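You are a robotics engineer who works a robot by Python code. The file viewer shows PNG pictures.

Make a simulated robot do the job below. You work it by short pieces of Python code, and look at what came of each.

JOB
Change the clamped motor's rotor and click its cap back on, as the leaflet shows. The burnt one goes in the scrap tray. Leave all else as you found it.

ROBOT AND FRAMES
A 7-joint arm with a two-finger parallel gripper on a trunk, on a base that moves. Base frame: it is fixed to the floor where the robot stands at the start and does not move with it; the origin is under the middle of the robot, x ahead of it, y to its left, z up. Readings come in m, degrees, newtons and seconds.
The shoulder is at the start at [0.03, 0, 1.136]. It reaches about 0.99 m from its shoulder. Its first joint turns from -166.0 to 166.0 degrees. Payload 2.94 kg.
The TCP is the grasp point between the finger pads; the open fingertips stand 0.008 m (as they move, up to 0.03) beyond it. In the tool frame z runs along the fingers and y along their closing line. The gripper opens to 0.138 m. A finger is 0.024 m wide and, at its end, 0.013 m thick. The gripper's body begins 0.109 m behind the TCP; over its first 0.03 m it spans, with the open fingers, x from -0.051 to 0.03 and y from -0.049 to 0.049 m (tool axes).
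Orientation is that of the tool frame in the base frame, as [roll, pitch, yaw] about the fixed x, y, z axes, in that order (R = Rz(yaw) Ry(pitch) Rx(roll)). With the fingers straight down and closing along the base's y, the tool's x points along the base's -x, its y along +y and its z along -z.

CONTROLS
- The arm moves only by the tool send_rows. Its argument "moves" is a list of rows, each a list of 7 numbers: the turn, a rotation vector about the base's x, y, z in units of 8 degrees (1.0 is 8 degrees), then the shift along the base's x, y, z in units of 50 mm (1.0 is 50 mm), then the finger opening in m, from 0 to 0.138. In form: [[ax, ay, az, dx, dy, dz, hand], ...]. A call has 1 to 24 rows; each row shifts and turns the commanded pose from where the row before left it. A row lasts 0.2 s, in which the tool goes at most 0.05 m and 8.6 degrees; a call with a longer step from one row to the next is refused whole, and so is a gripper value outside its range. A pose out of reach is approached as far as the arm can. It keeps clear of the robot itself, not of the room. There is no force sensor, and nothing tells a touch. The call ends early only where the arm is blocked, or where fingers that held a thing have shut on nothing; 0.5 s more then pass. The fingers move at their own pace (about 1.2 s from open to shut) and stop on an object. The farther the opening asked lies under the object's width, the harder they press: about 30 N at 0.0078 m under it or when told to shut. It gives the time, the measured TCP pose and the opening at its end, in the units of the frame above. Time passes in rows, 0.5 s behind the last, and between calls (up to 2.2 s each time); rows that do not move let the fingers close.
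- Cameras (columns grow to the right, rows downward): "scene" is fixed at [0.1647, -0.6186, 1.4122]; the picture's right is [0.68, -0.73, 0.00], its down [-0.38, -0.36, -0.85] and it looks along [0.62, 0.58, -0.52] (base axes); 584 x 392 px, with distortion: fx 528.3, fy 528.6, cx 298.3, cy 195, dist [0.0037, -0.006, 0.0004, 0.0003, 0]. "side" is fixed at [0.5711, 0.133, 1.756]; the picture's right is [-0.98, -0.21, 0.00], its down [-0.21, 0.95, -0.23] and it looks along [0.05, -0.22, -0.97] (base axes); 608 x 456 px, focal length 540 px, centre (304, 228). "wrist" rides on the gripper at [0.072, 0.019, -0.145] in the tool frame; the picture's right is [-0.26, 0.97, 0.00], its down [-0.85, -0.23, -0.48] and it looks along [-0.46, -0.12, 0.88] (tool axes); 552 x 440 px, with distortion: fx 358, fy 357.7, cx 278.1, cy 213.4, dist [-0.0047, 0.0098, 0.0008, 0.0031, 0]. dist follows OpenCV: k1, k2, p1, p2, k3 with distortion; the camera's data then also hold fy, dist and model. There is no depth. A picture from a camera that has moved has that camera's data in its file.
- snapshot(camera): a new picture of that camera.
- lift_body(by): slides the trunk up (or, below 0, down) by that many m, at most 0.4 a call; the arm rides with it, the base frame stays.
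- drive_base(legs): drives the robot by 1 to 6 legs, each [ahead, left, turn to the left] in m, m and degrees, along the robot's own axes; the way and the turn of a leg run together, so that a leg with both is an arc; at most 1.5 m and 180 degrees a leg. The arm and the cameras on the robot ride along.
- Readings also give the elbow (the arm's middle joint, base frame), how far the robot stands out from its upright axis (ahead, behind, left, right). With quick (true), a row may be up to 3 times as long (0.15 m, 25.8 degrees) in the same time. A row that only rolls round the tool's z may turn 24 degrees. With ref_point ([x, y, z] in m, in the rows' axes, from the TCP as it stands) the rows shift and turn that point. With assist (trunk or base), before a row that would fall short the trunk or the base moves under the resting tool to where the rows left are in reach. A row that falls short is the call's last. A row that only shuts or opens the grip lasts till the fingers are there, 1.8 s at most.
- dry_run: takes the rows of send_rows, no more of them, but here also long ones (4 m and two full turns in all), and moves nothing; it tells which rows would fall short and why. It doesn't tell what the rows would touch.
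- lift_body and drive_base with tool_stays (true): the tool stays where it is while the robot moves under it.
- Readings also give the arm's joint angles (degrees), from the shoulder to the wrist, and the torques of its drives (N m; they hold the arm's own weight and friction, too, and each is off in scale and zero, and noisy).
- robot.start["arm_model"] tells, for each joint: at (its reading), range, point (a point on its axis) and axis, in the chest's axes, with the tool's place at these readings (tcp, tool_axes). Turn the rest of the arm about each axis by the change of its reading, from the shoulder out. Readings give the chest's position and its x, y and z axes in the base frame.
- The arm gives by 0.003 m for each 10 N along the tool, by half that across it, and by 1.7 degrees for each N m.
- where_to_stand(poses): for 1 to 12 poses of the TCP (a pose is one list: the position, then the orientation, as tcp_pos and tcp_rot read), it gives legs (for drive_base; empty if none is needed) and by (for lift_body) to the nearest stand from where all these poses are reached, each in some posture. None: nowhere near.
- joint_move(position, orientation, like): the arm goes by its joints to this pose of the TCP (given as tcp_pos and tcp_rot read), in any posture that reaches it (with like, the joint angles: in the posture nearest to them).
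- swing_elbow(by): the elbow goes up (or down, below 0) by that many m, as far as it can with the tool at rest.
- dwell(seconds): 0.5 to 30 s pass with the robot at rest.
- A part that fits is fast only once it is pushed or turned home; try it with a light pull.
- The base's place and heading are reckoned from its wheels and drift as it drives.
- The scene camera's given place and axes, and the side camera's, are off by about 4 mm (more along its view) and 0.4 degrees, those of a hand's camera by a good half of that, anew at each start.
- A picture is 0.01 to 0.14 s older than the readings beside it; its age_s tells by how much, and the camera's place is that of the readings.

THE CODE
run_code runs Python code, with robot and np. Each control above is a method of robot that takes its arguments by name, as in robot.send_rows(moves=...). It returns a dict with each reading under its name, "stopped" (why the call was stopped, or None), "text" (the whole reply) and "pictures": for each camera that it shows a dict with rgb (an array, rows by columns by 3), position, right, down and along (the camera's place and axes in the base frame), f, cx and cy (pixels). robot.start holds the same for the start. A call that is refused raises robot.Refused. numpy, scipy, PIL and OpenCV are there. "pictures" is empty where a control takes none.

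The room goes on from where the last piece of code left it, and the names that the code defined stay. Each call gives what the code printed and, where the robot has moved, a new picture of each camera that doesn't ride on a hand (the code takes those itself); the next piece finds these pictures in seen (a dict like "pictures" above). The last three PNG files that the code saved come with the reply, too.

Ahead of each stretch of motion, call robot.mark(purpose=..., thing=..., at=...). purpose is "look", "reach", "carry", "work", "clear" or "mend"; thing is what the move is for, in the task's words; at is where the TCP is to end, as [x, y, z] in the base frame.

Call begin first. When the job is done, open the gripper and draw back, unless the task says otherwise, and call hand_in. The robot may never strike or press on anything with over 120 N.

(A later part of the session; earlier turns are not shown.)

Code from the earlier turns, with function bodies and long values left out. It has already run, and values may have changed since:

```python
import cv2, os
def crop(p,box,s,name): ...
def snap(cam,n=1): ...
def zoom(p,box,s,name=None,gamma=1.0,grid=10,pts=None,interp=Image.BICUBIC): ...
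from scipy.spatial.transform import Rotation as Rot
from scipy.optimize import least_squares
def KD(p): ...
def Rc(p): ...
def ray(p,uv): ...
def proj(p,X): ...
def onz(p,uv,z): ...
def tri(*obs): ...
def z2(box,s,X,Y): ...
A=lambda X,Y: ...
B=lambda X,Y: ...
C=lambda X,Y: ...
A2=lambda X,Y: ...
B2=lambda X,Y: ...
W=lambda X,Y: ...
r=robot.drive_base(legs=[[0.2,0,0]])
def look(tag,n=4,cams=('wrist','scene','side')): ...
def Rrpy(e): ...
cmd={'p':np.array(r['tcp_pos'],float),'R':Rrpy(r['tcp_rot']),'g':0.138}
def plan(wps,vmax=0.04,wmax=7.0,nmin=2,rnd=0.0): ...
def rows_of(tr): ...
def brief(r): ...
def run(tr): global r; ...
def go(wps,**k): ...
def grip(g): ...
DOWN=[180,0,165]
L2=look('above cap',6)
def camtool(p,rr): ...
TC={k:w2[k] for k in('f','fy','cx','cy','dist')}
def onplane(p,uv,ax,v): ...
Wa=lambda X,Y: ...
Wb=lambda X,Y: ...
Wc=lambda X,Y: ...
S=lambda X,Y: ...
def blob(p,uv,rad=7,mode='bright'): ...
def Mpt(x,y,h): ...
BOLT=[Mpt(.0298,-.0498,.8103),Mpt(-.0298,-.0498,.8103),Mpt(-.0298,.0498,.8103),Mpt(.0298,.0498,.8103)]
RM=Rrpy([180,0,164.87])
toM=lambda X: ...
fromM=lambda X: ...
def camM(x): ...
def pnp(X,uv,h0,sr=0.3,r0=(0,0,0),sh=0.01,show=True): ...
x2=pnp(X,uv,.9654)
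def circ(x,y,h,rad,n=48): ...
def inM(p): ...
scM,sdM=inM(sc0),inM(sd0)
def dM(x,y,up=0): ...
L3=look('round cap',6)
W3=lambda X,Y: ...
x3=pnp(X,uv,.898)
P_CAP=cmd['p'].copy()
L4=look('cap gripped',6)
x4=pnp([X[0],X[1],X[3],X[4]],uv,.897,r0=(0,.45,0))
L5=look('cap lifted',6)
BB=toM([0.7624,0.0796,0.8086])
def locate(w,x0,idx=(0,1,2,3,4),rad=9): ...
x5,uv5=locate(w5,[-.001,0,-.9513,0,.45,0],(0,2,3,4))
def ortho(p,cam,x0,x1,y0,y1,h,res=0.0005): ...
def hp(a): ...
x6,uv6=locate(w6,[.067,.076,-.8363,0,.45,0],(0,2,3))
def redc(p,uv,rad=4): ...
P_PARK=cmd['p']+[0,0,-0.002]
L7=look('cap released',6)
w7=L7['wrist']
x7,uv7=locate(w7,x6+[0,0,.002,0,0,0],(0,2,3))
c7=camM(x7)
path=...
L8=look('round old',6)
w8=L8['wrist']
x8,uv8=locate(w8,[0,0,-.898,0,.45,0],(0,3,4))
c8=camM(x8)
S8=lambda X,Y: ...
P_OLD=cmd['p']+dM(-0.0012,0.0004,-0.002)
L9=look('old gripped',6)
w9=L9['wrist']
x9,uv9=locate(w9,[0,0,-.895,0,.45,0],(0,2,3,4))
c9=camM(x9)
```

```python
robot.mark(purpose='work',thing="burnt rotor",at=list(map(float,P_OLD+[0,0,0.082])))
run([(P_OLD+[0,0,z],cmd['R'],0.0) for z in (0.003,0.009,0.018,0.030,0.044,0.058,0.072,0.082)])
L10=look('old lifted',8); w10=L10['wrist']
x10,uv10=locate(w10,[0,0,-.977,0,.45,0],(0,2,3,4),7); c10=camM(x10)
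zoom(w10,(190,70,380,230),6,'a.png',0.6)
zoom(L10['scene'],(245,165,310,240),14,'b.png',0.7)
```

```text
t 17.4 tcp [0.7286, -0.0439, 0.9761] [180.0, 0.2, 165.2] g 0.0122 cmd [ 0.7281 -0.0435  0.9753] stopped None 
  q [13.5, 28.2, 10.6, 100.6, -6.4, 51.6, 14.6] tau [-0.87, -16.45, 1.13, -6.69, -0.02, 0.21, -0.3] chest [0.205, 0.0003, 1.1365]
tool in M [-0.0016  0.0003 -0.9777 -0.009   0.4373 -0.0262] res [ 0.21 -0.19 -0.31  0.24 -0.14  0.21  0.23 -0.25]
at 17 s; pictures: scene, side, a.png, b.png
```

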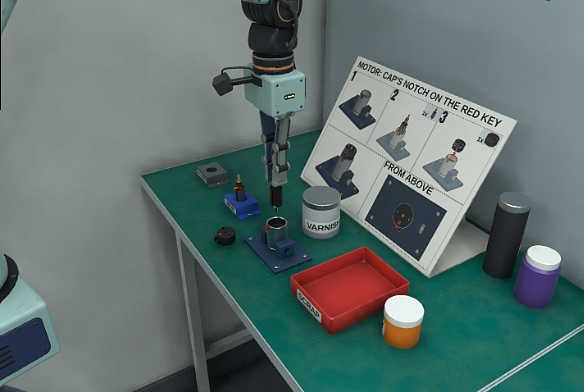

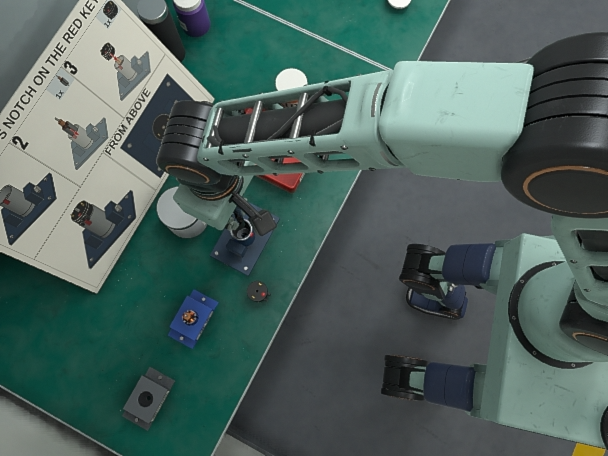

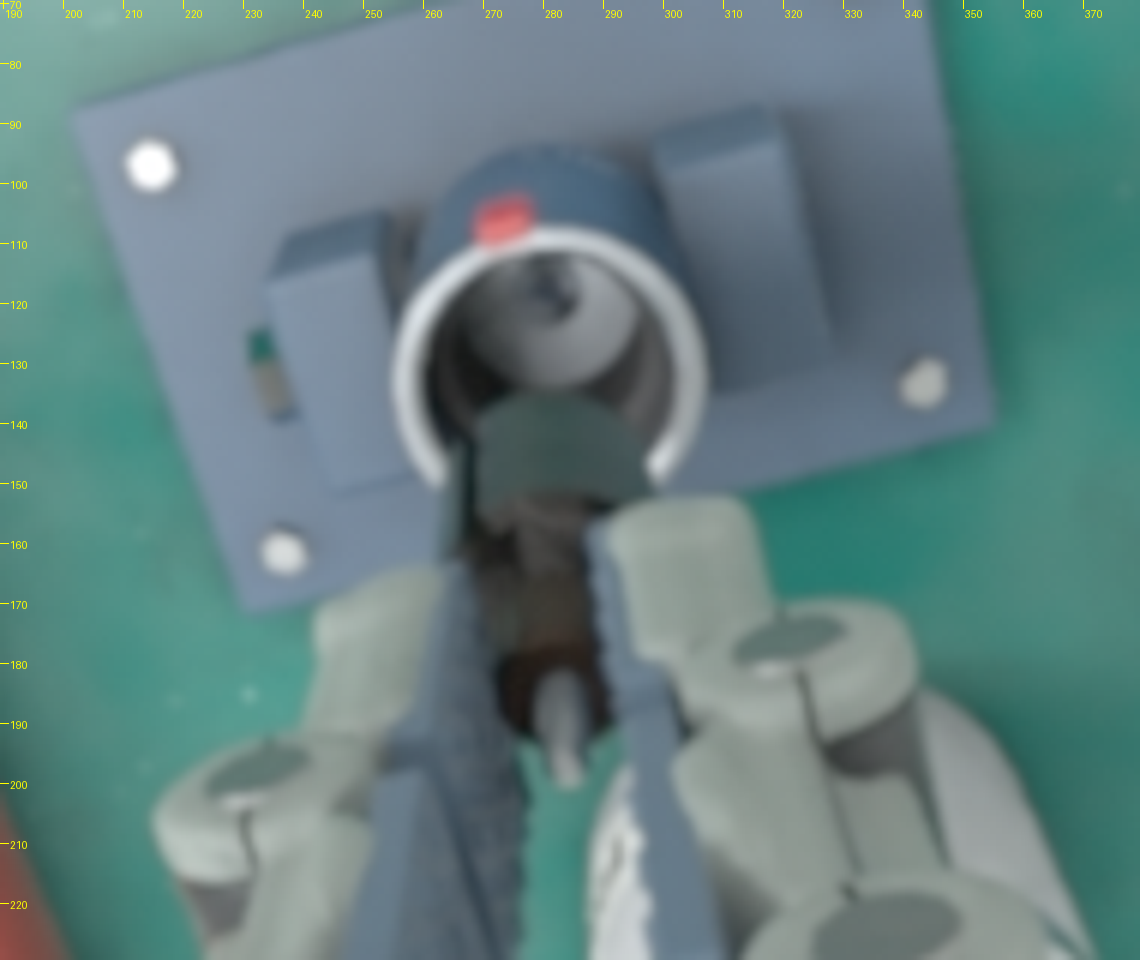

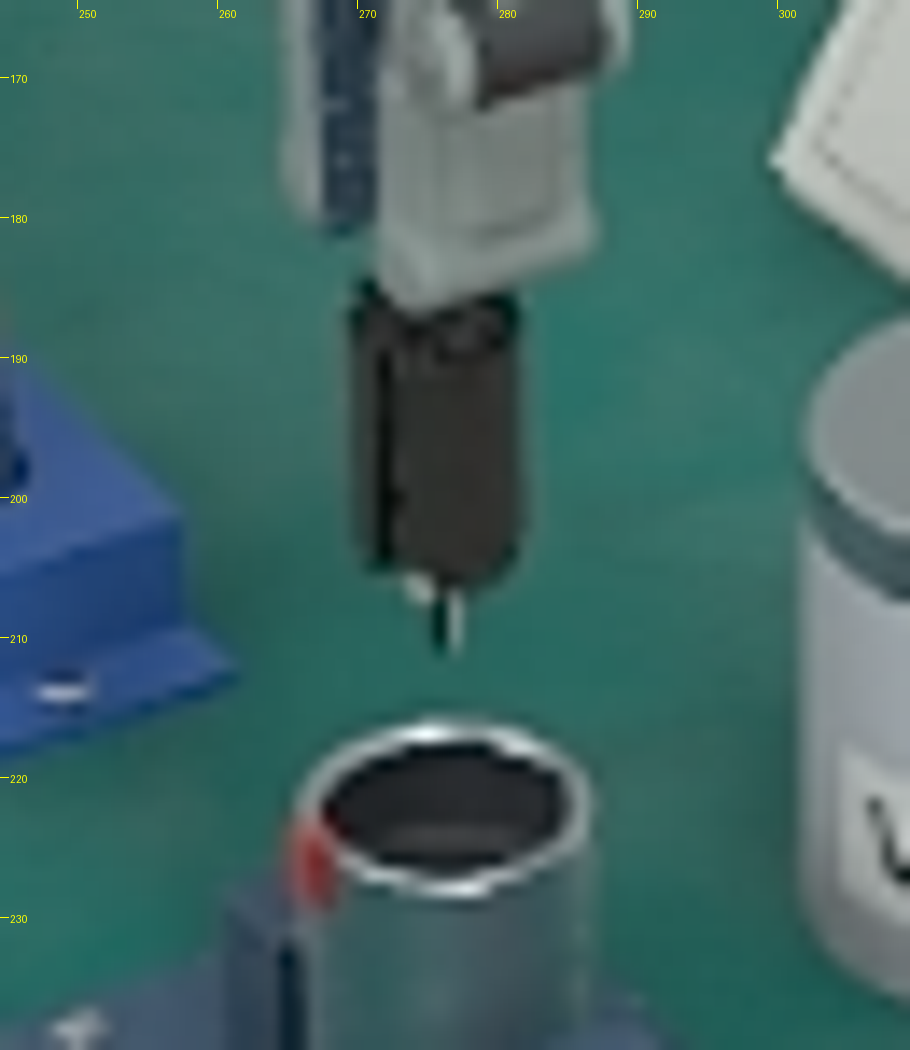

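```python
S10=lambda X,Y:z2((245,165),14,X,Y)
def onaxis(p,uv,xy):
    o,d=ray(p,uv); t=((np.array(xy)-o[:2])@d[:2])/(d[:2]@d[:2]); return o+t*d
print('old tip',onaxis(scM,S10(447,652),(0,0)))
cn=toM([0.8025,-0.1844,0.8376]); print(cn,'floor',onaxis(scM,A2(586,182),cn[:2]+[.002,-.002]))
R0=Rrpy(DOWN)
cmdM=lambda x,y,h:P_OLD+dM(x+0.0007,y-0.0005,h-0.8957)
tilt=lambda a:R0*Rot.from_euler('y',-a,degrees=True)
path=[(0,-0.015,.980,3),(-.003,-.048,.979,10),(-.007,-.088,.970,18),(-.012,-.126,.955,26),(-.016,-.155,.934,33),(-.019,-.169,.909,38),(-.019,-.171,.888,40),(-.019,-.171,.878,40),(-.019,-.171,.875,40)]
tr=[(cmdM(*q[:3]),tilt(q[3]),0.0) for q in path]
d=robot.dry_run(moves=rows_of(tr)); print(d['text'])
if 'every row' in d['text']:
    robot.mark(purpose='carry',thing="burnt rotor",at=list(map(float,tr[-1][0])))
    run(tr)
    L11=look('old in tray',6)
    zoom(L11['wrist'],(0,0,552,440),2,'c.png',0.8,grid=50)
    zoom(L11['scene'],(270,200,430,345),6,'b.png',0.7)
    zoom(L11['side'],(160,190,290,350),7,'a.png',0.7)
```

```text
old tip [-0.0009 -0.0005 -0.8908]
[-0.1166 -0.1131 -0.8376] floor [-0.1151 -0.1156 -0.8078]
every row is in reach
t 19.4 tcp [0.6998, -0.2134, 0.8746] [-179.6, 39.9, 165.3] g 0.0122 cmd [ 0.701  -0.2138  0.8726] stopped None 
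  q [39.6, 34.7, 11.0, 132.9, -11.0, -25.9, -6.2] tau [-0.93, -14.83, 1.5, -4.1, -0.26, -1.2, -0.33] chest [0.2054, -0.0005, 1.1369]
at 19 s; pictures: scene, side, c.png, b.png, a.png
```

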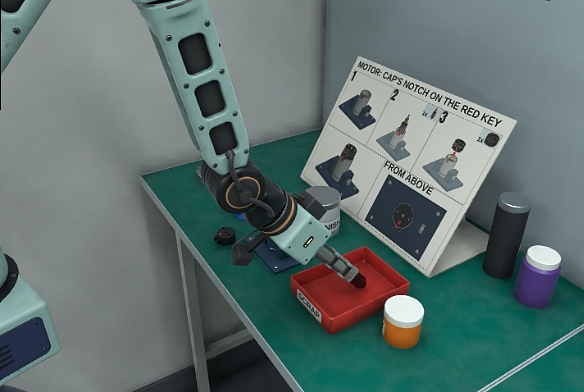

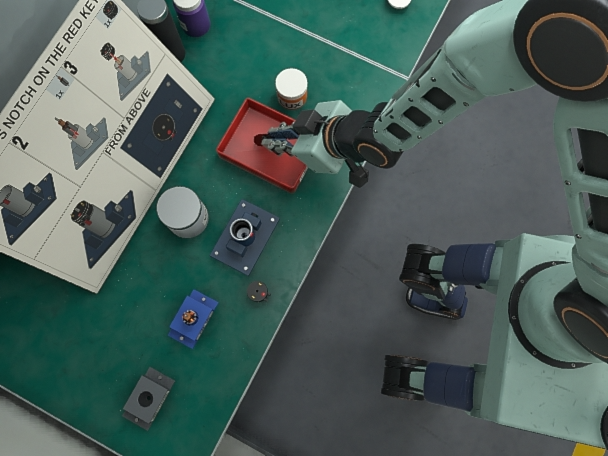

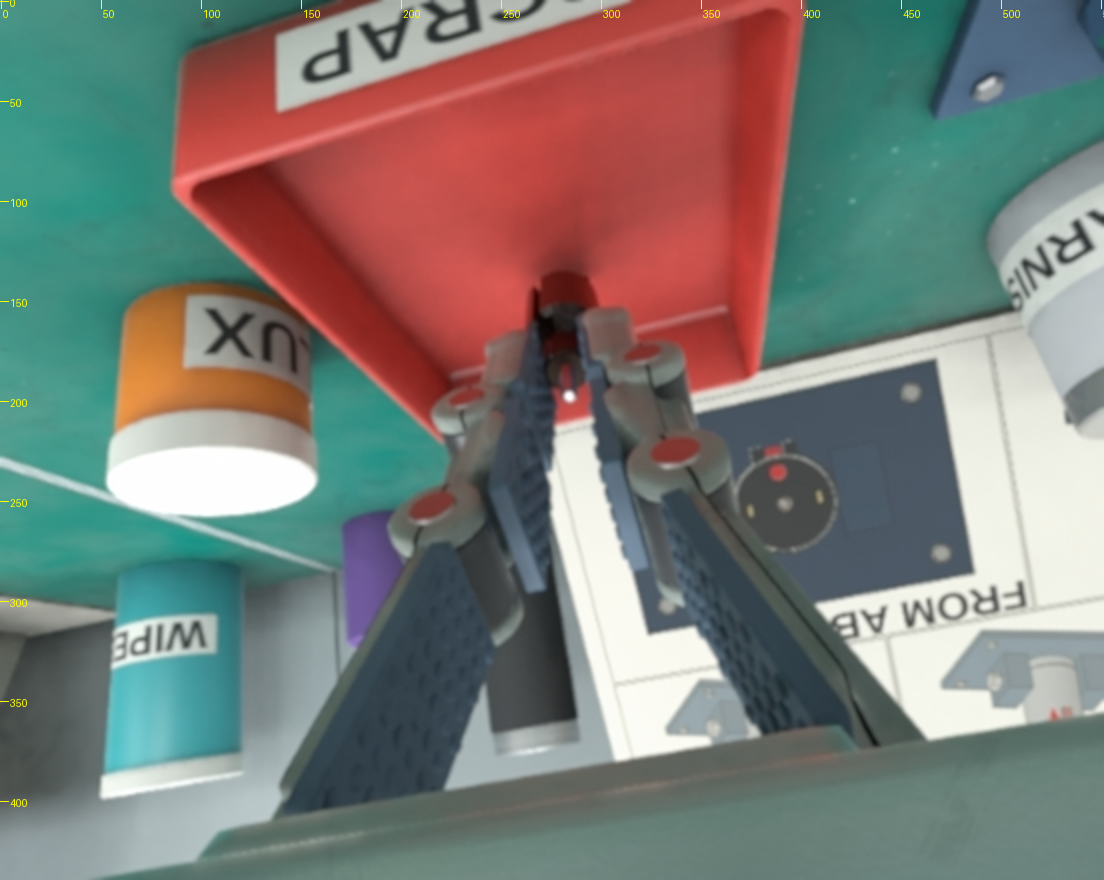

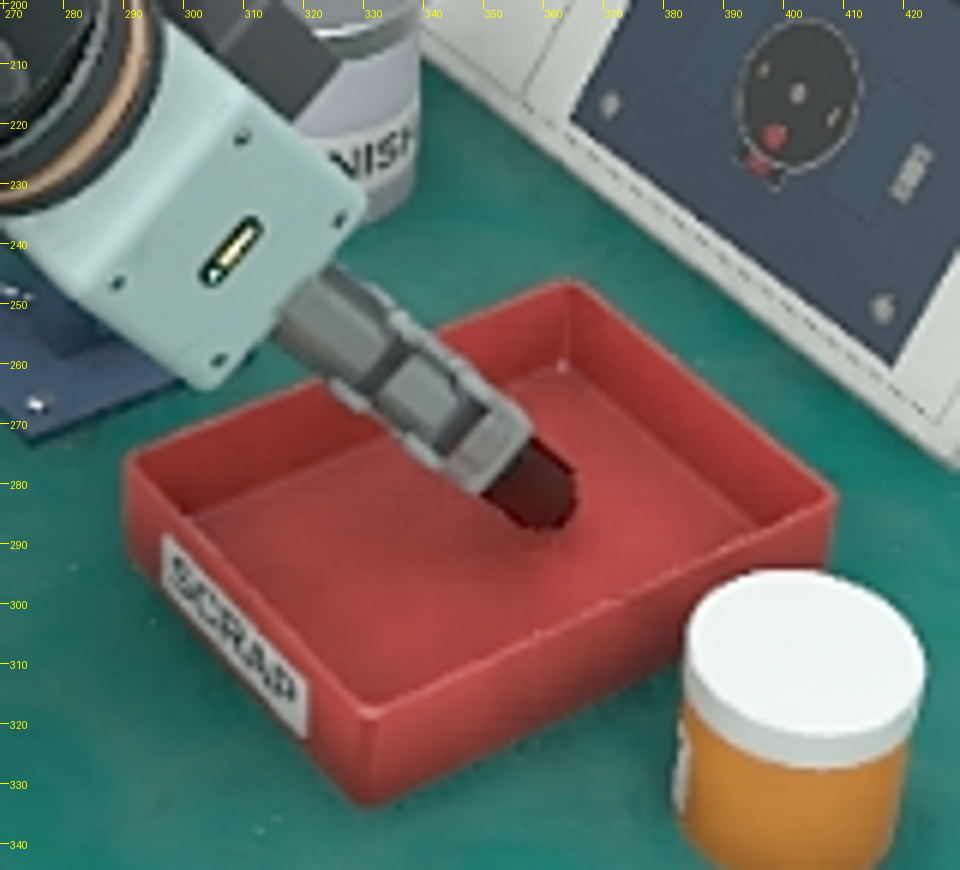

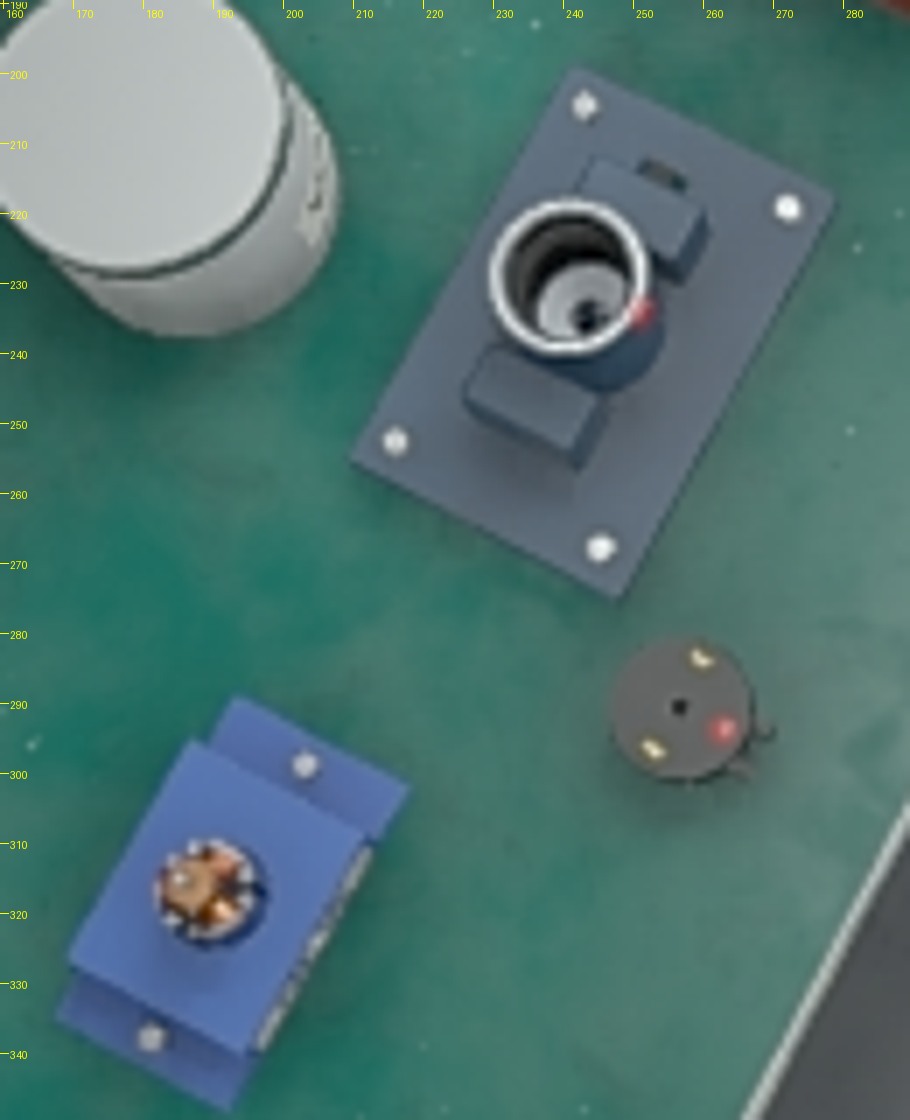

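```python
robot.mark(purpose='clear',thing="burnt rotor",at=list(map(float,cmd['p'])))
grip(0.030)
robot.mark(purpose='reach',thing="new rotor",at=list(map(float,cmdM(-.0065,.1675,.928))))
path=[(-.015,-.169,.890,39),(-.010,-.150,.922,33),(-.008,-.114,.945,26),(-.007,-.068,.955,19),(-.007,-.021,.958,13),(-.007,.026,.958,7),(-.007,.073,.957,3),(-.0065,.118,.953,0),(-.0065,.151,.945,0),(-.0065,.165,.935,0),(-.0065,.1675,.928,0)]
run([(cmdM(*q[:3]),tilt(q[3]),0.030) for q in path])
L12=look('above new',8); w12=L12['wrist']
zoom(w12,(0,0,552,440),2,'c.png',0.8,grid=50,pts=proj(camM(np.r_[-.0065,.1675,-.928,0,.45,0]),BOLT+[BB]))
zoom(w12,(220,90,340,210),9,'a.png',0.7)
```

```text
t 20.1 tcp [0.6998, -0.2136, 0.8747] [-179.6, 39.9, 165.3] g 0.0295 cmd [ 0.701  -0.2138  0.8726] stopped None 
  q [39.6, 34.7, 11.0, 132.9, -11.0, -25.9, -6.2] tau [-0.98, -14.79, 1.5, -3.14, -0.09, -1.09, -0.3] chest [0.2053, -0.0004, 1.1369]
t 22.7 tcp [0.7775, 0.1153, 0.9266] [-179.8, 0.0, 164.9] g 0.0295 cmd [0.7773 0.1162 0.9256] stopped None 
  q [-8.4, 40.4, 5.2, 88.0, -4.6, 51.9, 30.3] tau [-0.73, -19.62, 0.97, -6.18, 0.07, 0.13, -0.35] chest [0.2053, -0.0004, 1.1367]
at 23 s; pictures: scene, side, c.png, a.png
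```

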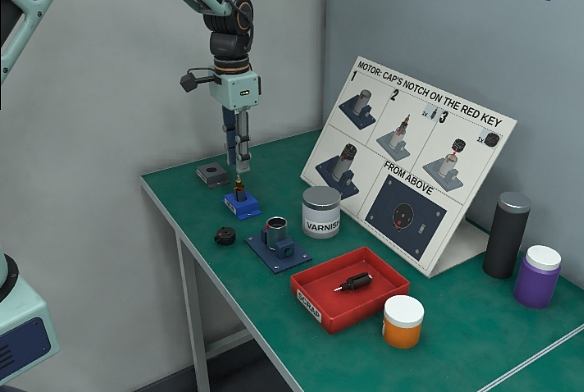

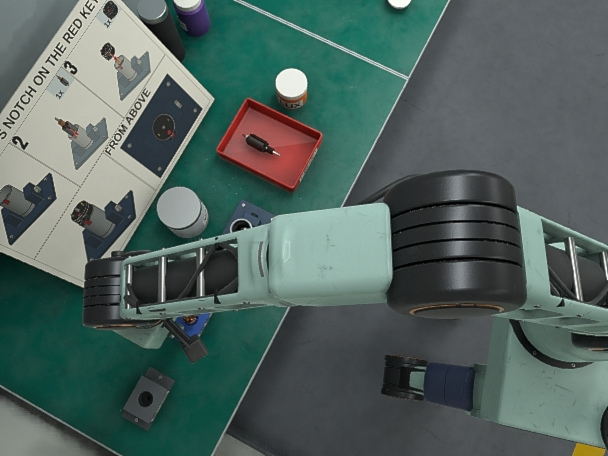

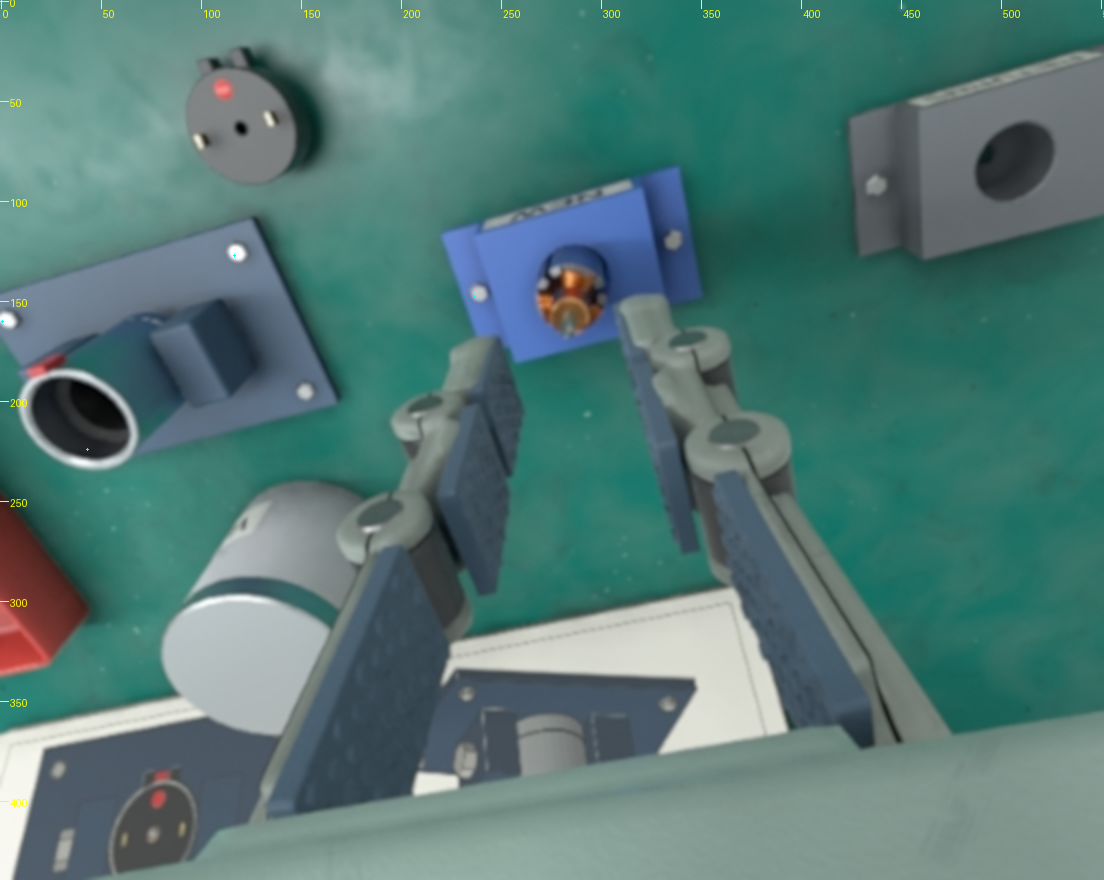

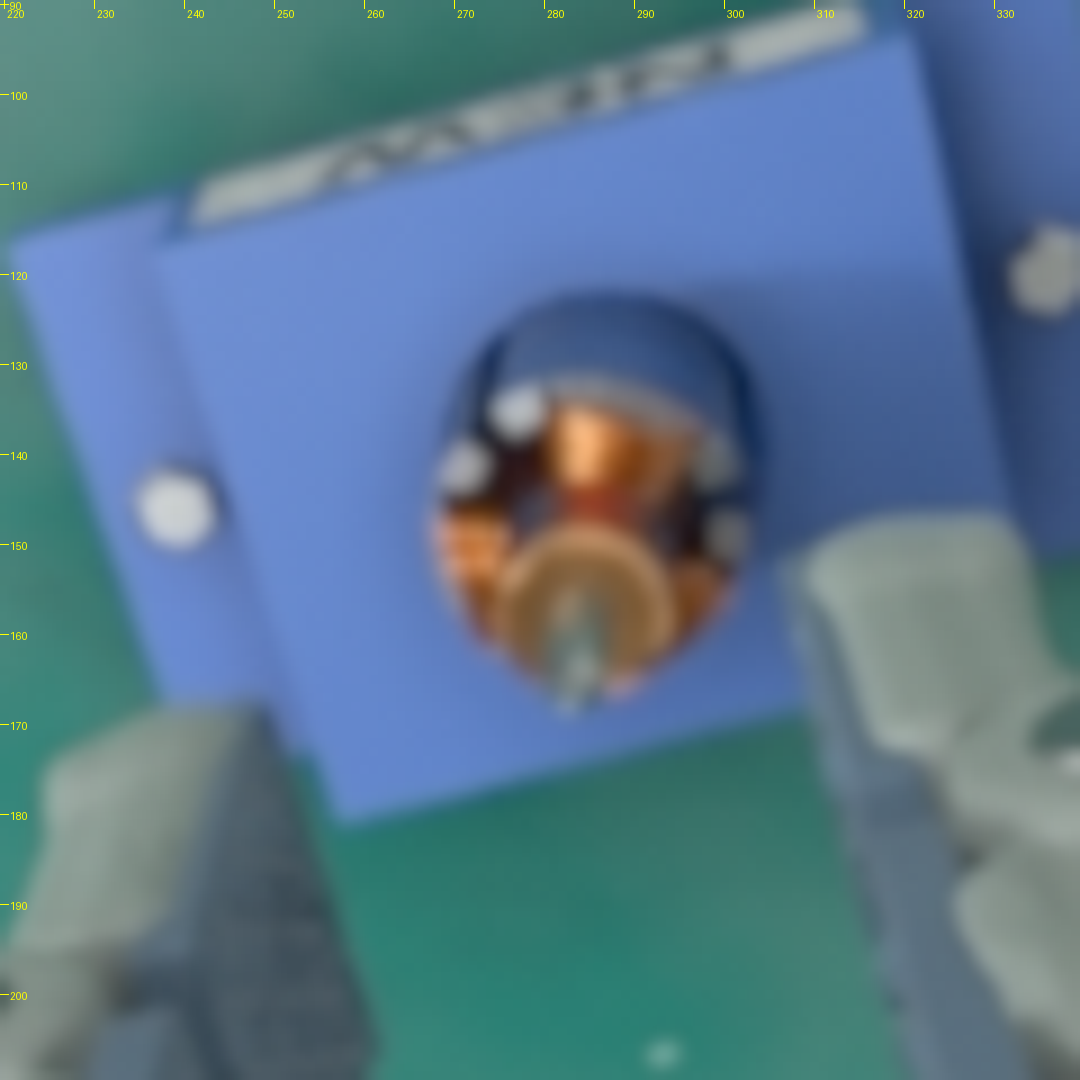

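```python
x12,uv12=locate(w12,[-.0075,.1665,-.929,0,.45,0],(2,3,4)); c12=camM(x12)
LM={'b0':BOLT[0],'b1':BOLT[1],'b2':BOLT[2],'b3':BOLT[3],'bb':BB,'bb2':onz(sdM,C(501,408),-.8086),'gb':toM([0.8005,0.2238,0.8085]),'dot':np.r_[.0805,.0768,-.8247],'dot0':Mpt(.0116,0,.8835),'sp':np.r_[.1247,.0307,-.8035]}
views={'2':(L2,x2,'b0 b1 b3 bb dot0'),'3':(L3,x3,'b0 b3 bb dot0'),'4':(L4,x4,'b0 b3 bb dot0'),'5':(L5,x5,'b0 b2 b3 bb'),'7':(L7,x7,'b0 b2 b3 dot sp'),'8':(L8,x8,'b0 b3 bb'),'9':(L9,x9,'b0 b2 b3 bb'),'10':(L10,x10,'b0 b1 b2 b3 bb'),'12':(L12,x12,'b2 b3 bb bb2 gb dot')}
def edgefit(p,uv,r0,ch='lum',n=36,span=3.0):
    """centre of a small disc from its steepest edges"""
    a=p['fl']; v=(a[...,0] if ch=='lum' else a[...,0]-a[...,1]).astype(np.float32); c=np.array(uv,float)
    for it in range(3):
        an=np.linspace(0,2*np.pi,n,endpoint=False); rs=np.arange(max(r0-span,.5),r0+span,.1)
        Xs=(c[0]+np.outer(np.cos(an),rs)).astype(np.float32);Ys=(c[1]+np.outer(np.sin(an),rs)).astype(np.float32)
        from scipy.ndimage import map_coordinates
        pr=map_coordinates(v,[Ys,Xs],order=3); g=np.gradient(pr,axis=1); k=g.argmin(1); rr=rs[k]
        c=c+2*np.array([(rr*np.cos(an)).mean(),(rr*np.sin(an)).mean()])
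    return c
OBS=[]
for k,(L,x,names) in views.items():
    for nme in names.split():
        q=proj(camM(x),LM[nme])[0]; m='red' if 'dot' in nme else 'bright'
        u=blob(L['wrist'],q,9 if nme!='sp' else 5,m); u=blob(L['wrist'],u,9 if nme!='sp' else 5,m)
        if nme!='sp':
            dist=(LM[nme]-camM(x)['position'])@camM(x)['along']; u2=edgefit(L['wrist'],u,358*.0034/dist,'red' if m=='red' else 'lum',span=2)
        else: u2=u
        OBS.append((k,nme,u2)); 
SOBS=[]
sd11=L11['side']
for nme in 'b0 b1 b2 b3 bb bb2 gb'.split(): SOBS.append((nme,edgefit(sd11,proj(sdM,LM[nme])[0],2.0,span=1.3)))
SOBS.append(('dot',redc(sd11,proj(sdM,LM['dot'])[0],3))); SOBS.append(('dot0',np.array(B(462,403))))
vk=list(views); lk=list(LM)
def unpack(z): 
    return z[:6*len(vk)].reshape(-1,6), z[6*len(vk):6*len(vk)+3*len(lk)].reshape(-1,3), z[-9:-6], z[-6:-3], z[-3:]
def res(z):
    V,Lm,off,rc,ds=unpack(z); o=[]
    cams={k:camM(V[i]) for i,k in enumerate(vk)}
    for k,nme,u in OBS: o+=list((proj(cams[k],Lm[lk.index(nme)])[0]-u)/.2)
    for nme,u in SOBS: o+=list((proj(sdM,Lm[lk.index(nme)]+ds)[0]-u)/.25)
    for i in range(4): o+=list((Lm[i]-BOLT[i])/[.0003,.0003,.0001])
    o+=[(Lm[4][2]-Lm[5][2])/.0001,(Lm[4][2]-Lm[6][2])/.0001]
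    for i in range(4,len(lk)): o+=list((Lm[i]-LM[lk[i]])/.002)
    for i,k in enumerate(vk):
        rr=views[k][0]['r']; o+=list((V[i,:3]-toM(rr['tcp_pos'])-off)/.0007)
        o+=list((V[i,3:]-rc-np.degrees((RM.inv()*Rrpy(rr['tcp_rot'])).as_rotvec()))/.15)
    o+=list(ds/.003)
    return np.array(o)
z0=np.r_[np.ravel([views[k][1] for k in vk]),np.ravel([LM[k] for k in lk]),.007,0,-.002,0,.4,0,0,0,0]
s=least_squares(res,z0,x_scale='jac'); V,Lm,off,rc,ds=unpack(s.x)
print('rms px',np.sqrt(np.mean((s.fun[:2*len(OBS)]*.2)**2)),'off',off,'rc',rc,'ds',ds)
for k,v in zip(vk,V): print(k,v)
for k,v in zip(lk,Lm): print(k,v)
VW=dict(zip(vk,V)); LMF=dict(zip(lk,Lm))
W6=lambda X,Y:z2((440,235),8,X,Y); W12=lambda X,Y:z2((220,90),9,X,Y); W2=lambda X,Y:z2((425,30),8,X,Y)
zoom(w7,(440,235,552,365),8,'a.png',0.7)
zoom(w10,(430,30,552,130),9,'b.png',0.7)
```

```text
tool in M [-0.0071  0.1659 -0.9279  0.0596  0.378   0.0533] res [-0.35  0.32  0.38 -0.2  -0.07 -0.09]
rms px 0.06804429539896997 off [ 0.0076 -0.0015 -0.0018] rc [0.0986 0.1941 0.4987] ds [-0.0002 -0.0001  0.0012]
2 [ 0.0095 -0.0022 -0.9674 -0.0044  0.1139  0.1917]
3 [-0.0006 -0.0005 -0.897   0.409   0.1254  0.1983]
4 [-0.0007  0.     -0.8959  0.3382  0.112   0.1818]
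5 [-0.0007 -0.0003 -0.9506  0.4168  0.1926  0.209 ]
7 [ 0.0677  0.0774 -0.8351  0.5491  0.1294  0.2233]
8 [ 0.0022 -0.0006 -0.8966  0.0557  0.0011  0.0727]
9 [-0.0001  0.0009 -0.8953  0.0862 -0.015   0.1374]
10 [-0.0005  0.0009 -0.9774  0.2254  0.0435  0.1805]
12 [-0.0071  0.167  -0.9282  0.4091  0.1402  0.4238]
b0 [ 0.0299 -0.05   -0.8103]
b1 [-0.0299 -0.0499 -0.8103]
b2 [-0.0297  0.05   -0.8103]
b3 [ 0.0298  0.0498 -0.8103]
bb [-0.01    0.1314 -0.8067]
bb2 [-0.0099  0.2075 -0.8067]
gb [-0.0097  0.2808 -0.8067]
dot [ 0.0802  0.0771 -0.8238]
dot0 [ 0.012  -0.0001 -0.8825]
sp [ 0.1244  0.031  -0.8034]
at 23 s; pictures: a.png, b.png
```

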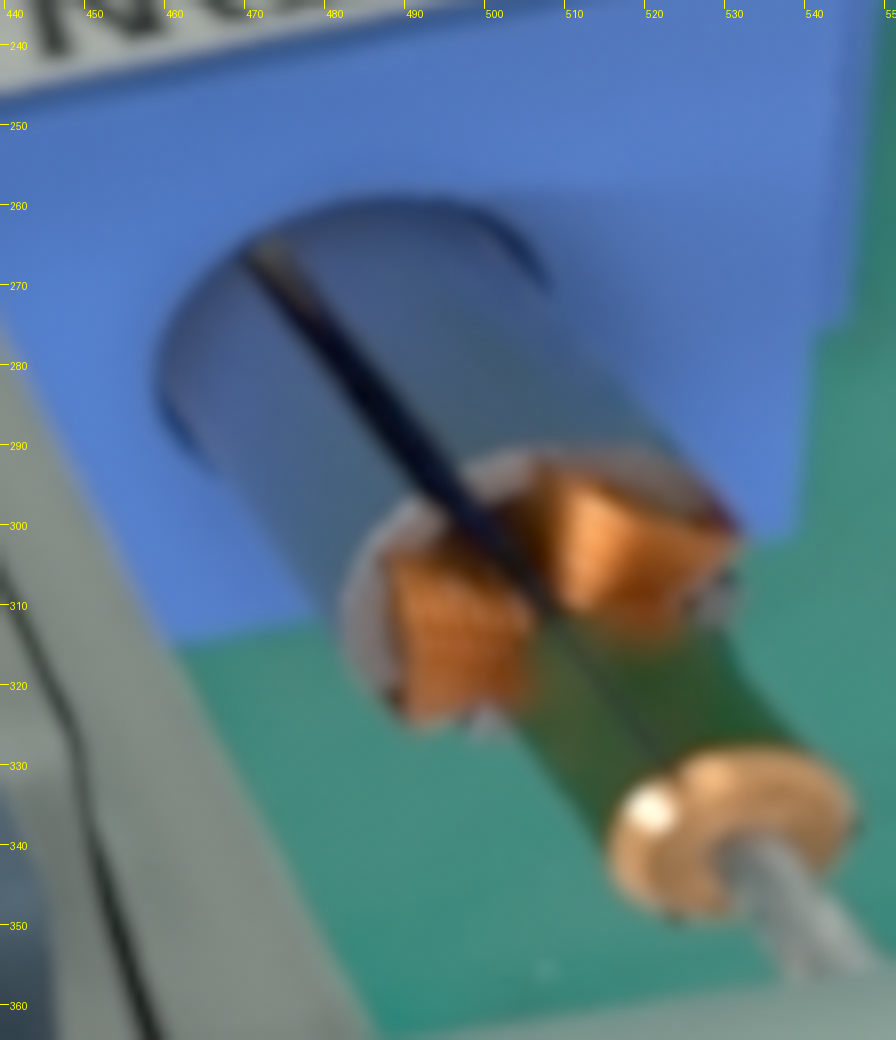

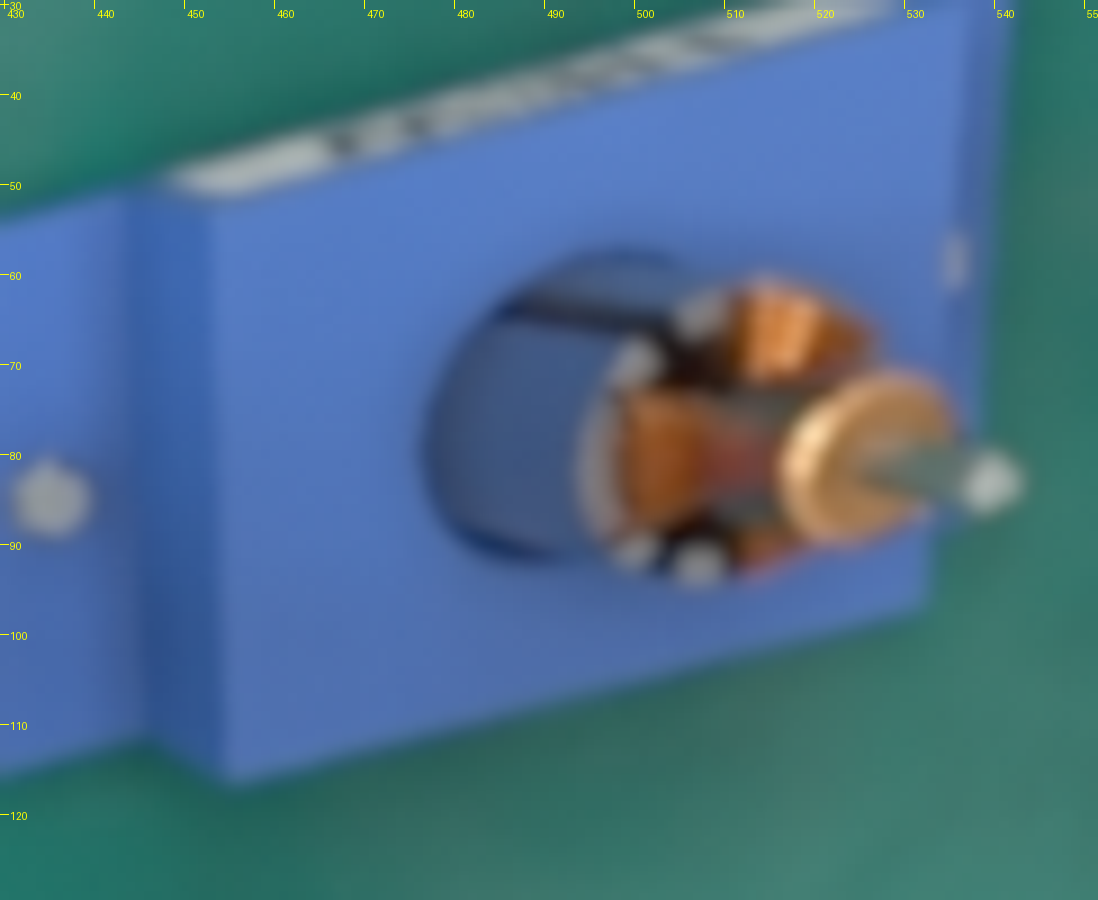

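```python
W10=lambda X,Y:z2((430,30),9,X,Y)
c7,c10,c12=camM(VW['7']),camM(VW['10']),camM(VW['12'])
ct,e=tri((c7,W6(732,834)),(c10,W10(871,458)),(c12,W12(584,607))); print('comm top',ct,e)
tp,e=tri((c10,W10(992,482)),(c12,W12(577,685))); print('tip',tp,e)
ks=[tri((c10,W10(*a)),(c12,W12(*b))) for a,b in [((700,315),(518,412)),((633,362),(465,466))]]; print(ks)
hc=np.mean([k[0][2] for k in ks])
pp=np.array([onz(c12,W12(*q),hc) for q in [(518,412),(465,466),(715,462),(727,535)]]+[onz(c10,W10(*q),hc) for q in [(633,552),(700,564)]]); print(pp,pp.mean(0))
base=(LMF['bb']+LMF['bb2'])/2; print('stand centre',base)
for a,b in [(ct,base),(tp,base),(ct,pp.mean(0))]:
    d=a-b; print(np.degrees(d[:2]/-d[2]))
# the burnt rotor in the can, for its seated height
c8=camM(VW['8']); W8=lambda X,Y:z2((190,90),6,X,Y)
print('old tip',onaxis(c8,W8(579,662),(0,0)),'old comm',onaxis(c8,W8(573,586),(0,0)))
```

```text
comm top [-0.0069  0.1679 -0.8687] [array([-0.24, -0.55]), array([ 0.36, -0.37]), array([-0.15,  0.67])]
tip [-0.0066  0.1675 -0.8829] [array([-0.02, -0.1 ]), array([0.03, 0.11])]
[(array([ 0.0019,  0.1657, -0.8493]), [array([-0.05, -0.31]), array([0.1 , 0.33])]), (array([-0.0006,  0.1609, -0.849 ]), [array([0.01, 0.09]), array([-0.03, -0.1 ])])]
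[[ 0.0021  0.1657 -0.8491]
 [-0.0007  0.161  -0.8491]
 [-0.0051  0.1783 -0.8491]
 [-0.0106  0.1778 -0.8491]
 [-0.0156  0.1612 -0.8491]
 [-0.018   0.1664 -0.8491]] [-0.008   0.1684 -0.8491]
stand centre [-0.0099  0.1695 -0.8067]
[ 2.8389 -1.4717]
[ 2.5381 -1.477 ]
[ 3.2939 -1.4893]
old tip [-0.      0.0001 -0.8897] old comm [ 0.     -0.0001 -0.875 ]
at 23 s; pictures: none, as the robot has not moved
```

```python
RN=R0*Rot.from_rotvec(np.radians([-1.7,-2.8,0]))
cur=VW['12']; d=np.array([-.0060-cur[0],.1676-cur[1],.8872+cur[2]]); p0=cmd['p'].copy()
P_NEW=p0+dM(*d)
robot.mark(purpose='reach',thing="new rotor",at=list(map(float,P_NEW)))
def mix(Ra,Rb,t): return Rot.from_rotvec(t*(Rb*Ra.inv()).as_rotvec())*Ra
run([(p0+dM(d[0]*a,d[1]*a,d[2]*t),mix(R0,RN,a),g) for t,a,g in [(.2,.35,.030),(.52,.75,.026),(.82,1,.022),(1,1,.022)]])
L13=look('round new',6); w13=L13['wrist']
def loc2(w,x0,names,rr=None):
    rr=rr or r; x=np.array(x0,float); r0=rc+np.degrees((RM.inv()*Rrpy(rr['tcp_rot'])).as_rotvec()); x=np.r_[x[:3],r0]
    names=names.split(); XX=np.array([LMF[n] for n in names])
    for it in range(2):
        uv=[]
        for n,q in zip(names,proj(camM(x),XX)):
            m='red' if 'dot' in n else 'bright'
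            if it==0:
                a=w['fl']; v=cv2.GaussianBlur(a[...,0] if m=='bright' else a[...,0]-a[...,1],(0,0),2.5); u0,v0=np.round(q).astype(int); sub=v[v0-7:v0+8,u0-7:u0+8]; j=np.unravel_index(sub.argmax(),sub.shape); q=(u0-7+j[1],v0-7+j[0])
            u=blob(w,q,9,m); dist=(LMF[n]-camM(x)['position'])@camM(x)['along']
            uv.append(edgefit(w,u,358*.0034/dist,'red' if m=='red' else 'lum',span=2))
        x=pnp(XX,uv,-x0[2],r0=r0,sr=0.2,show=it==1)
    return x
x13=loc2(w13,[-.006,.1676,-.8872],'b2 b3 bb bb2 gb dot'); c13=camM(x13)
def intool(x,X): return Rot.from_rotvec(np.radians(x[3:])).inv().apply(np.array(X)-x[:3])
print(intool(x13,[tp,ct,base]))
zoom(w13,(190,90,380,250),6,'a.png',0.7,pts=proj(TC,[[0,0,z] for z in (0.004,0.0185,0.038)]))
```

```text
t 24.1 tcp [0.7764, 0.1145, 0.8849] [178.2, 2.8, 165.0] g 0.0226 cmd [0.7764 0.117  0.8846] stopped None 
  q [-8.1, 42.2, 5.1, 93.0, -4.6, 41.8, 30.2] tau [-1.26, -18.51, 1.16, -6.14, -0.07, -0.02, -0.24] chest [0.2053, -0.0004, 1.1367]
tool in M [-0.0054  0.1675 -0.8867 -1.6637 -2.6078  0.3422] res [-0.12  0.21  0.23 -0.12  0.06 -0.19  0.07 -0.04 -0.07  0.1  -0.15  0.04]
[[-0.001  -0.0001  0.0038]
 [-0.0007 -0.0001  0.018 ]
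 [-0.0009 -0.0003  0.0801]]
at 24 s; pictures: scene, side, a.png
```

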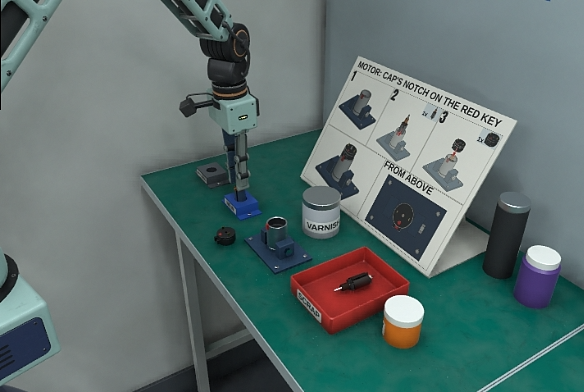

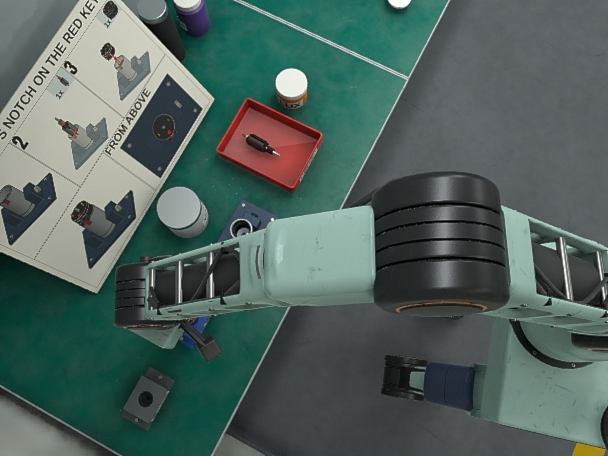

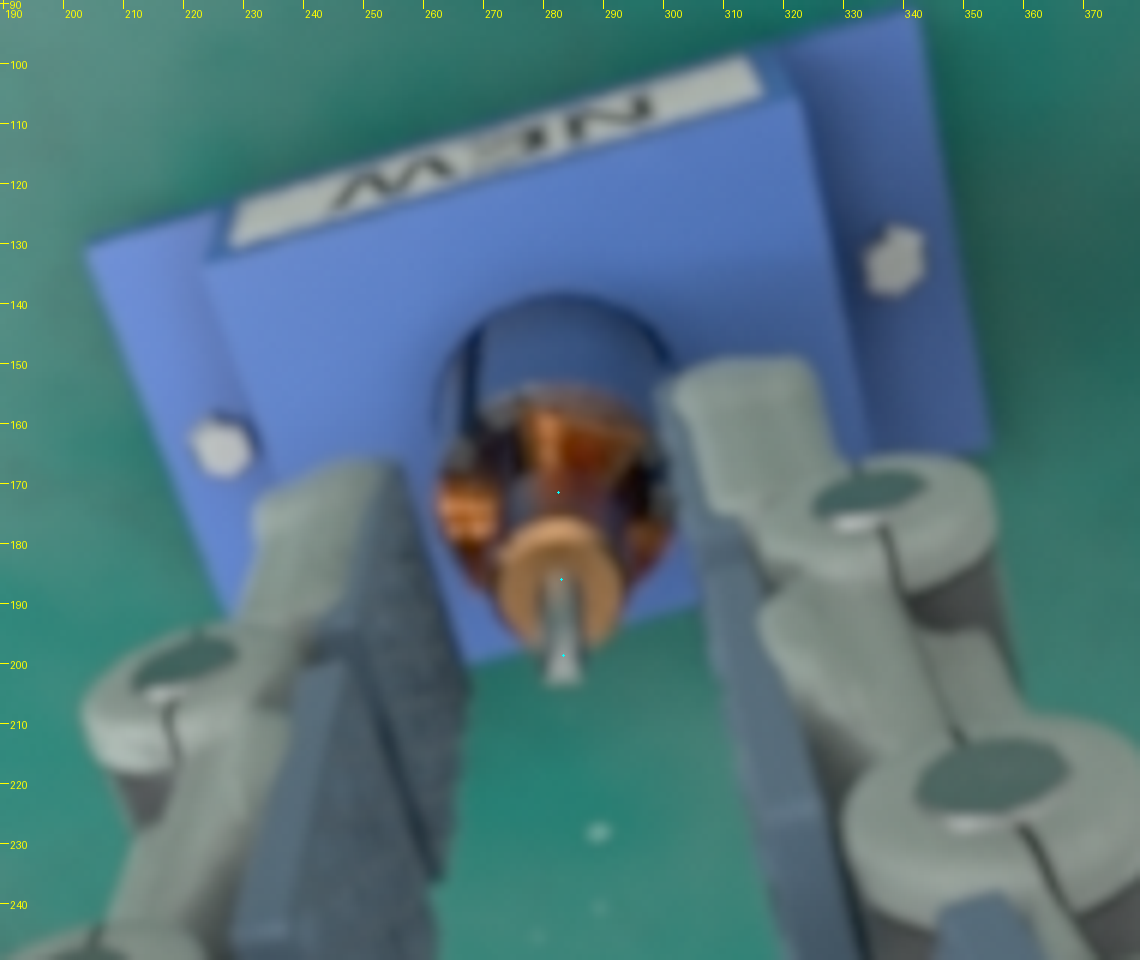

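```python
grip(0.0)
L14=look('new gripped',6); w14=L14['wrist']
x14=loc2(w14,x13[:3],'b2 b3 bb bb2 gb dot')
print(intool(x14,[tp,ct,base]))
zoom(w14,(190,90,380,250),6,'a.png',0.7,pts=proj(TC,[[0,0,z] for z in (0.004,0.0185,0.038)]))
```

```text
t 24.9 tcp [0.7765, 0.1146, 0.8848] [178.2, 2.8, 165.0] g 0.0121 cmd [0.7764 0.117  0.8846] stopped None 
  q [-8.1, 42.3, 5.1, 93.0, -4.6, 41.8, 30.2] tau [-1.27, -19.15, 1.37, -5.79, -0.06, 0.03, -0.26] chest [0.2053, -0.0004, 1.1367]
tool in M [-0.0054  0.1677 -0.8866 -1.663  -2.6208  0.3518] res [-0.15  0.2   0.26 -0.14  0.11 -0.14  0.04  0.01 -0.07  0.05 -0.16  0.03]
[[-0.001  -0.0002  0.0037]
 [-0.0006 -0.0003  0.0179]
 [-0.0009 -0.0005  0.08  ]]
at 25 s; pictures: scene, side, a.png
```

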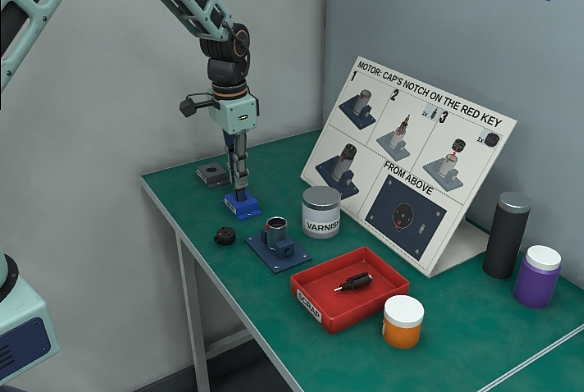

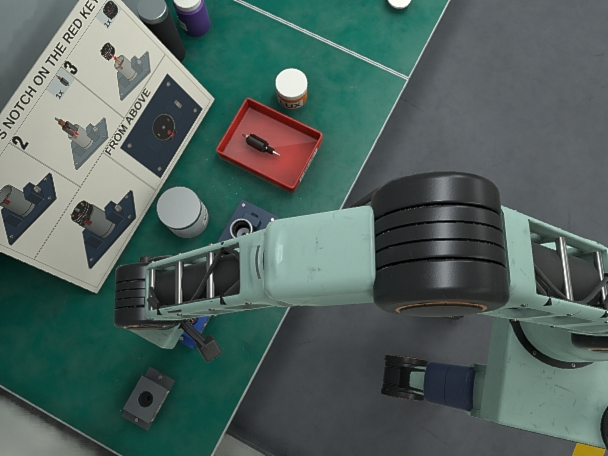

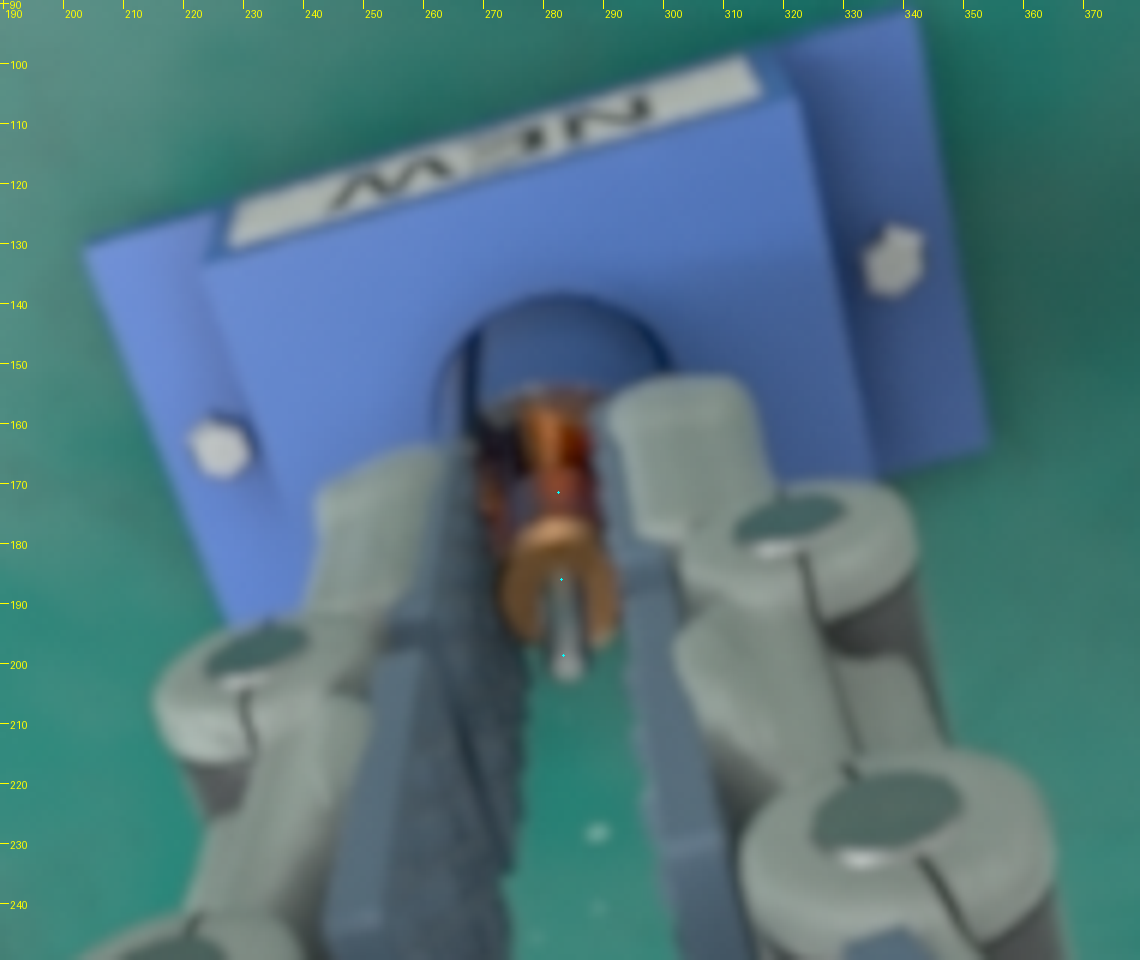

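```python
up=-RN.apply([0,0,1]); 
P_OVER=P_OLD+dM(0.0009,-0.0007,0.9615-0.8953)
robot.mark(purpose='carry',thing="new rotor",at=list(map(float,P_OVER)))
tr=[(P_NEW+up*s_,RN,0.0) for s_ in (0.004,0.013,0.028,0.048)]
tr+=[(P_OVER+dM(x,y,h-.9615),mix(RN,R0,a),0.0) for x,y,h,a in [(-.002,.153,.958,.2),(-.001,.124,.972,.5),(0,.084,.977,.8),(0,.045,.977,1),(0,.016,.974,1),(0,.003,.968,1),(0,0,.9615,1)]]
run(tr)
L15=look('new over can',8); w15=L15['wrist']
x15=loc2(w15,[0,0,-.9615],'b0 b2 b3 bb')
Rt=Rot.from_rotvec(np.radians(x15[3:])); ax=x15[:3]+Rt.apply([[-.0008,-.0002,z] for z in (.018,.038,.07,.085)]); print(ax)
zoom(w15,(190,70,380,230),6,'a.png',0.6,pts=proj(camM(x15),circ(0,0,.8655,.019)))
zoom(L15['scene'],(245,165,310,240),14,'b.png',0.7,pts=proj(scM,ax))
```

```text
t 27.5 tcp [0.7276, -0.0437, 0.96] [-179.8, 0.1, 165.0] g 0.0121 cmd [ 0.7271 -0.044   0.9595] stopped None 
  q [7.7, 29.4, 3.4, 100.9, -2.4, 49.8, 11.8] tau [-1.37, -17.22, 0.46, -6.37, -0.06, 0.15, -0.26] chest [0.2054, -0.0005, 1.1367]
tool in M [-0.0003  0.0011 -0.9624  0.3267  0.0948  0.3324] res [-0.02  0.02  0.05  0.03  0.03 -0.03 -0.05 -0.02]
[[-0.001   0.0008 -0.9444]
 [-0.001   0.0006 -0.9244]
 [-0.0009  0.0005 -0.8924]
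 [-0.0009  0.0004 -0.8774]]
at 28 s; pictures: scene, side, a.png, b.png
```

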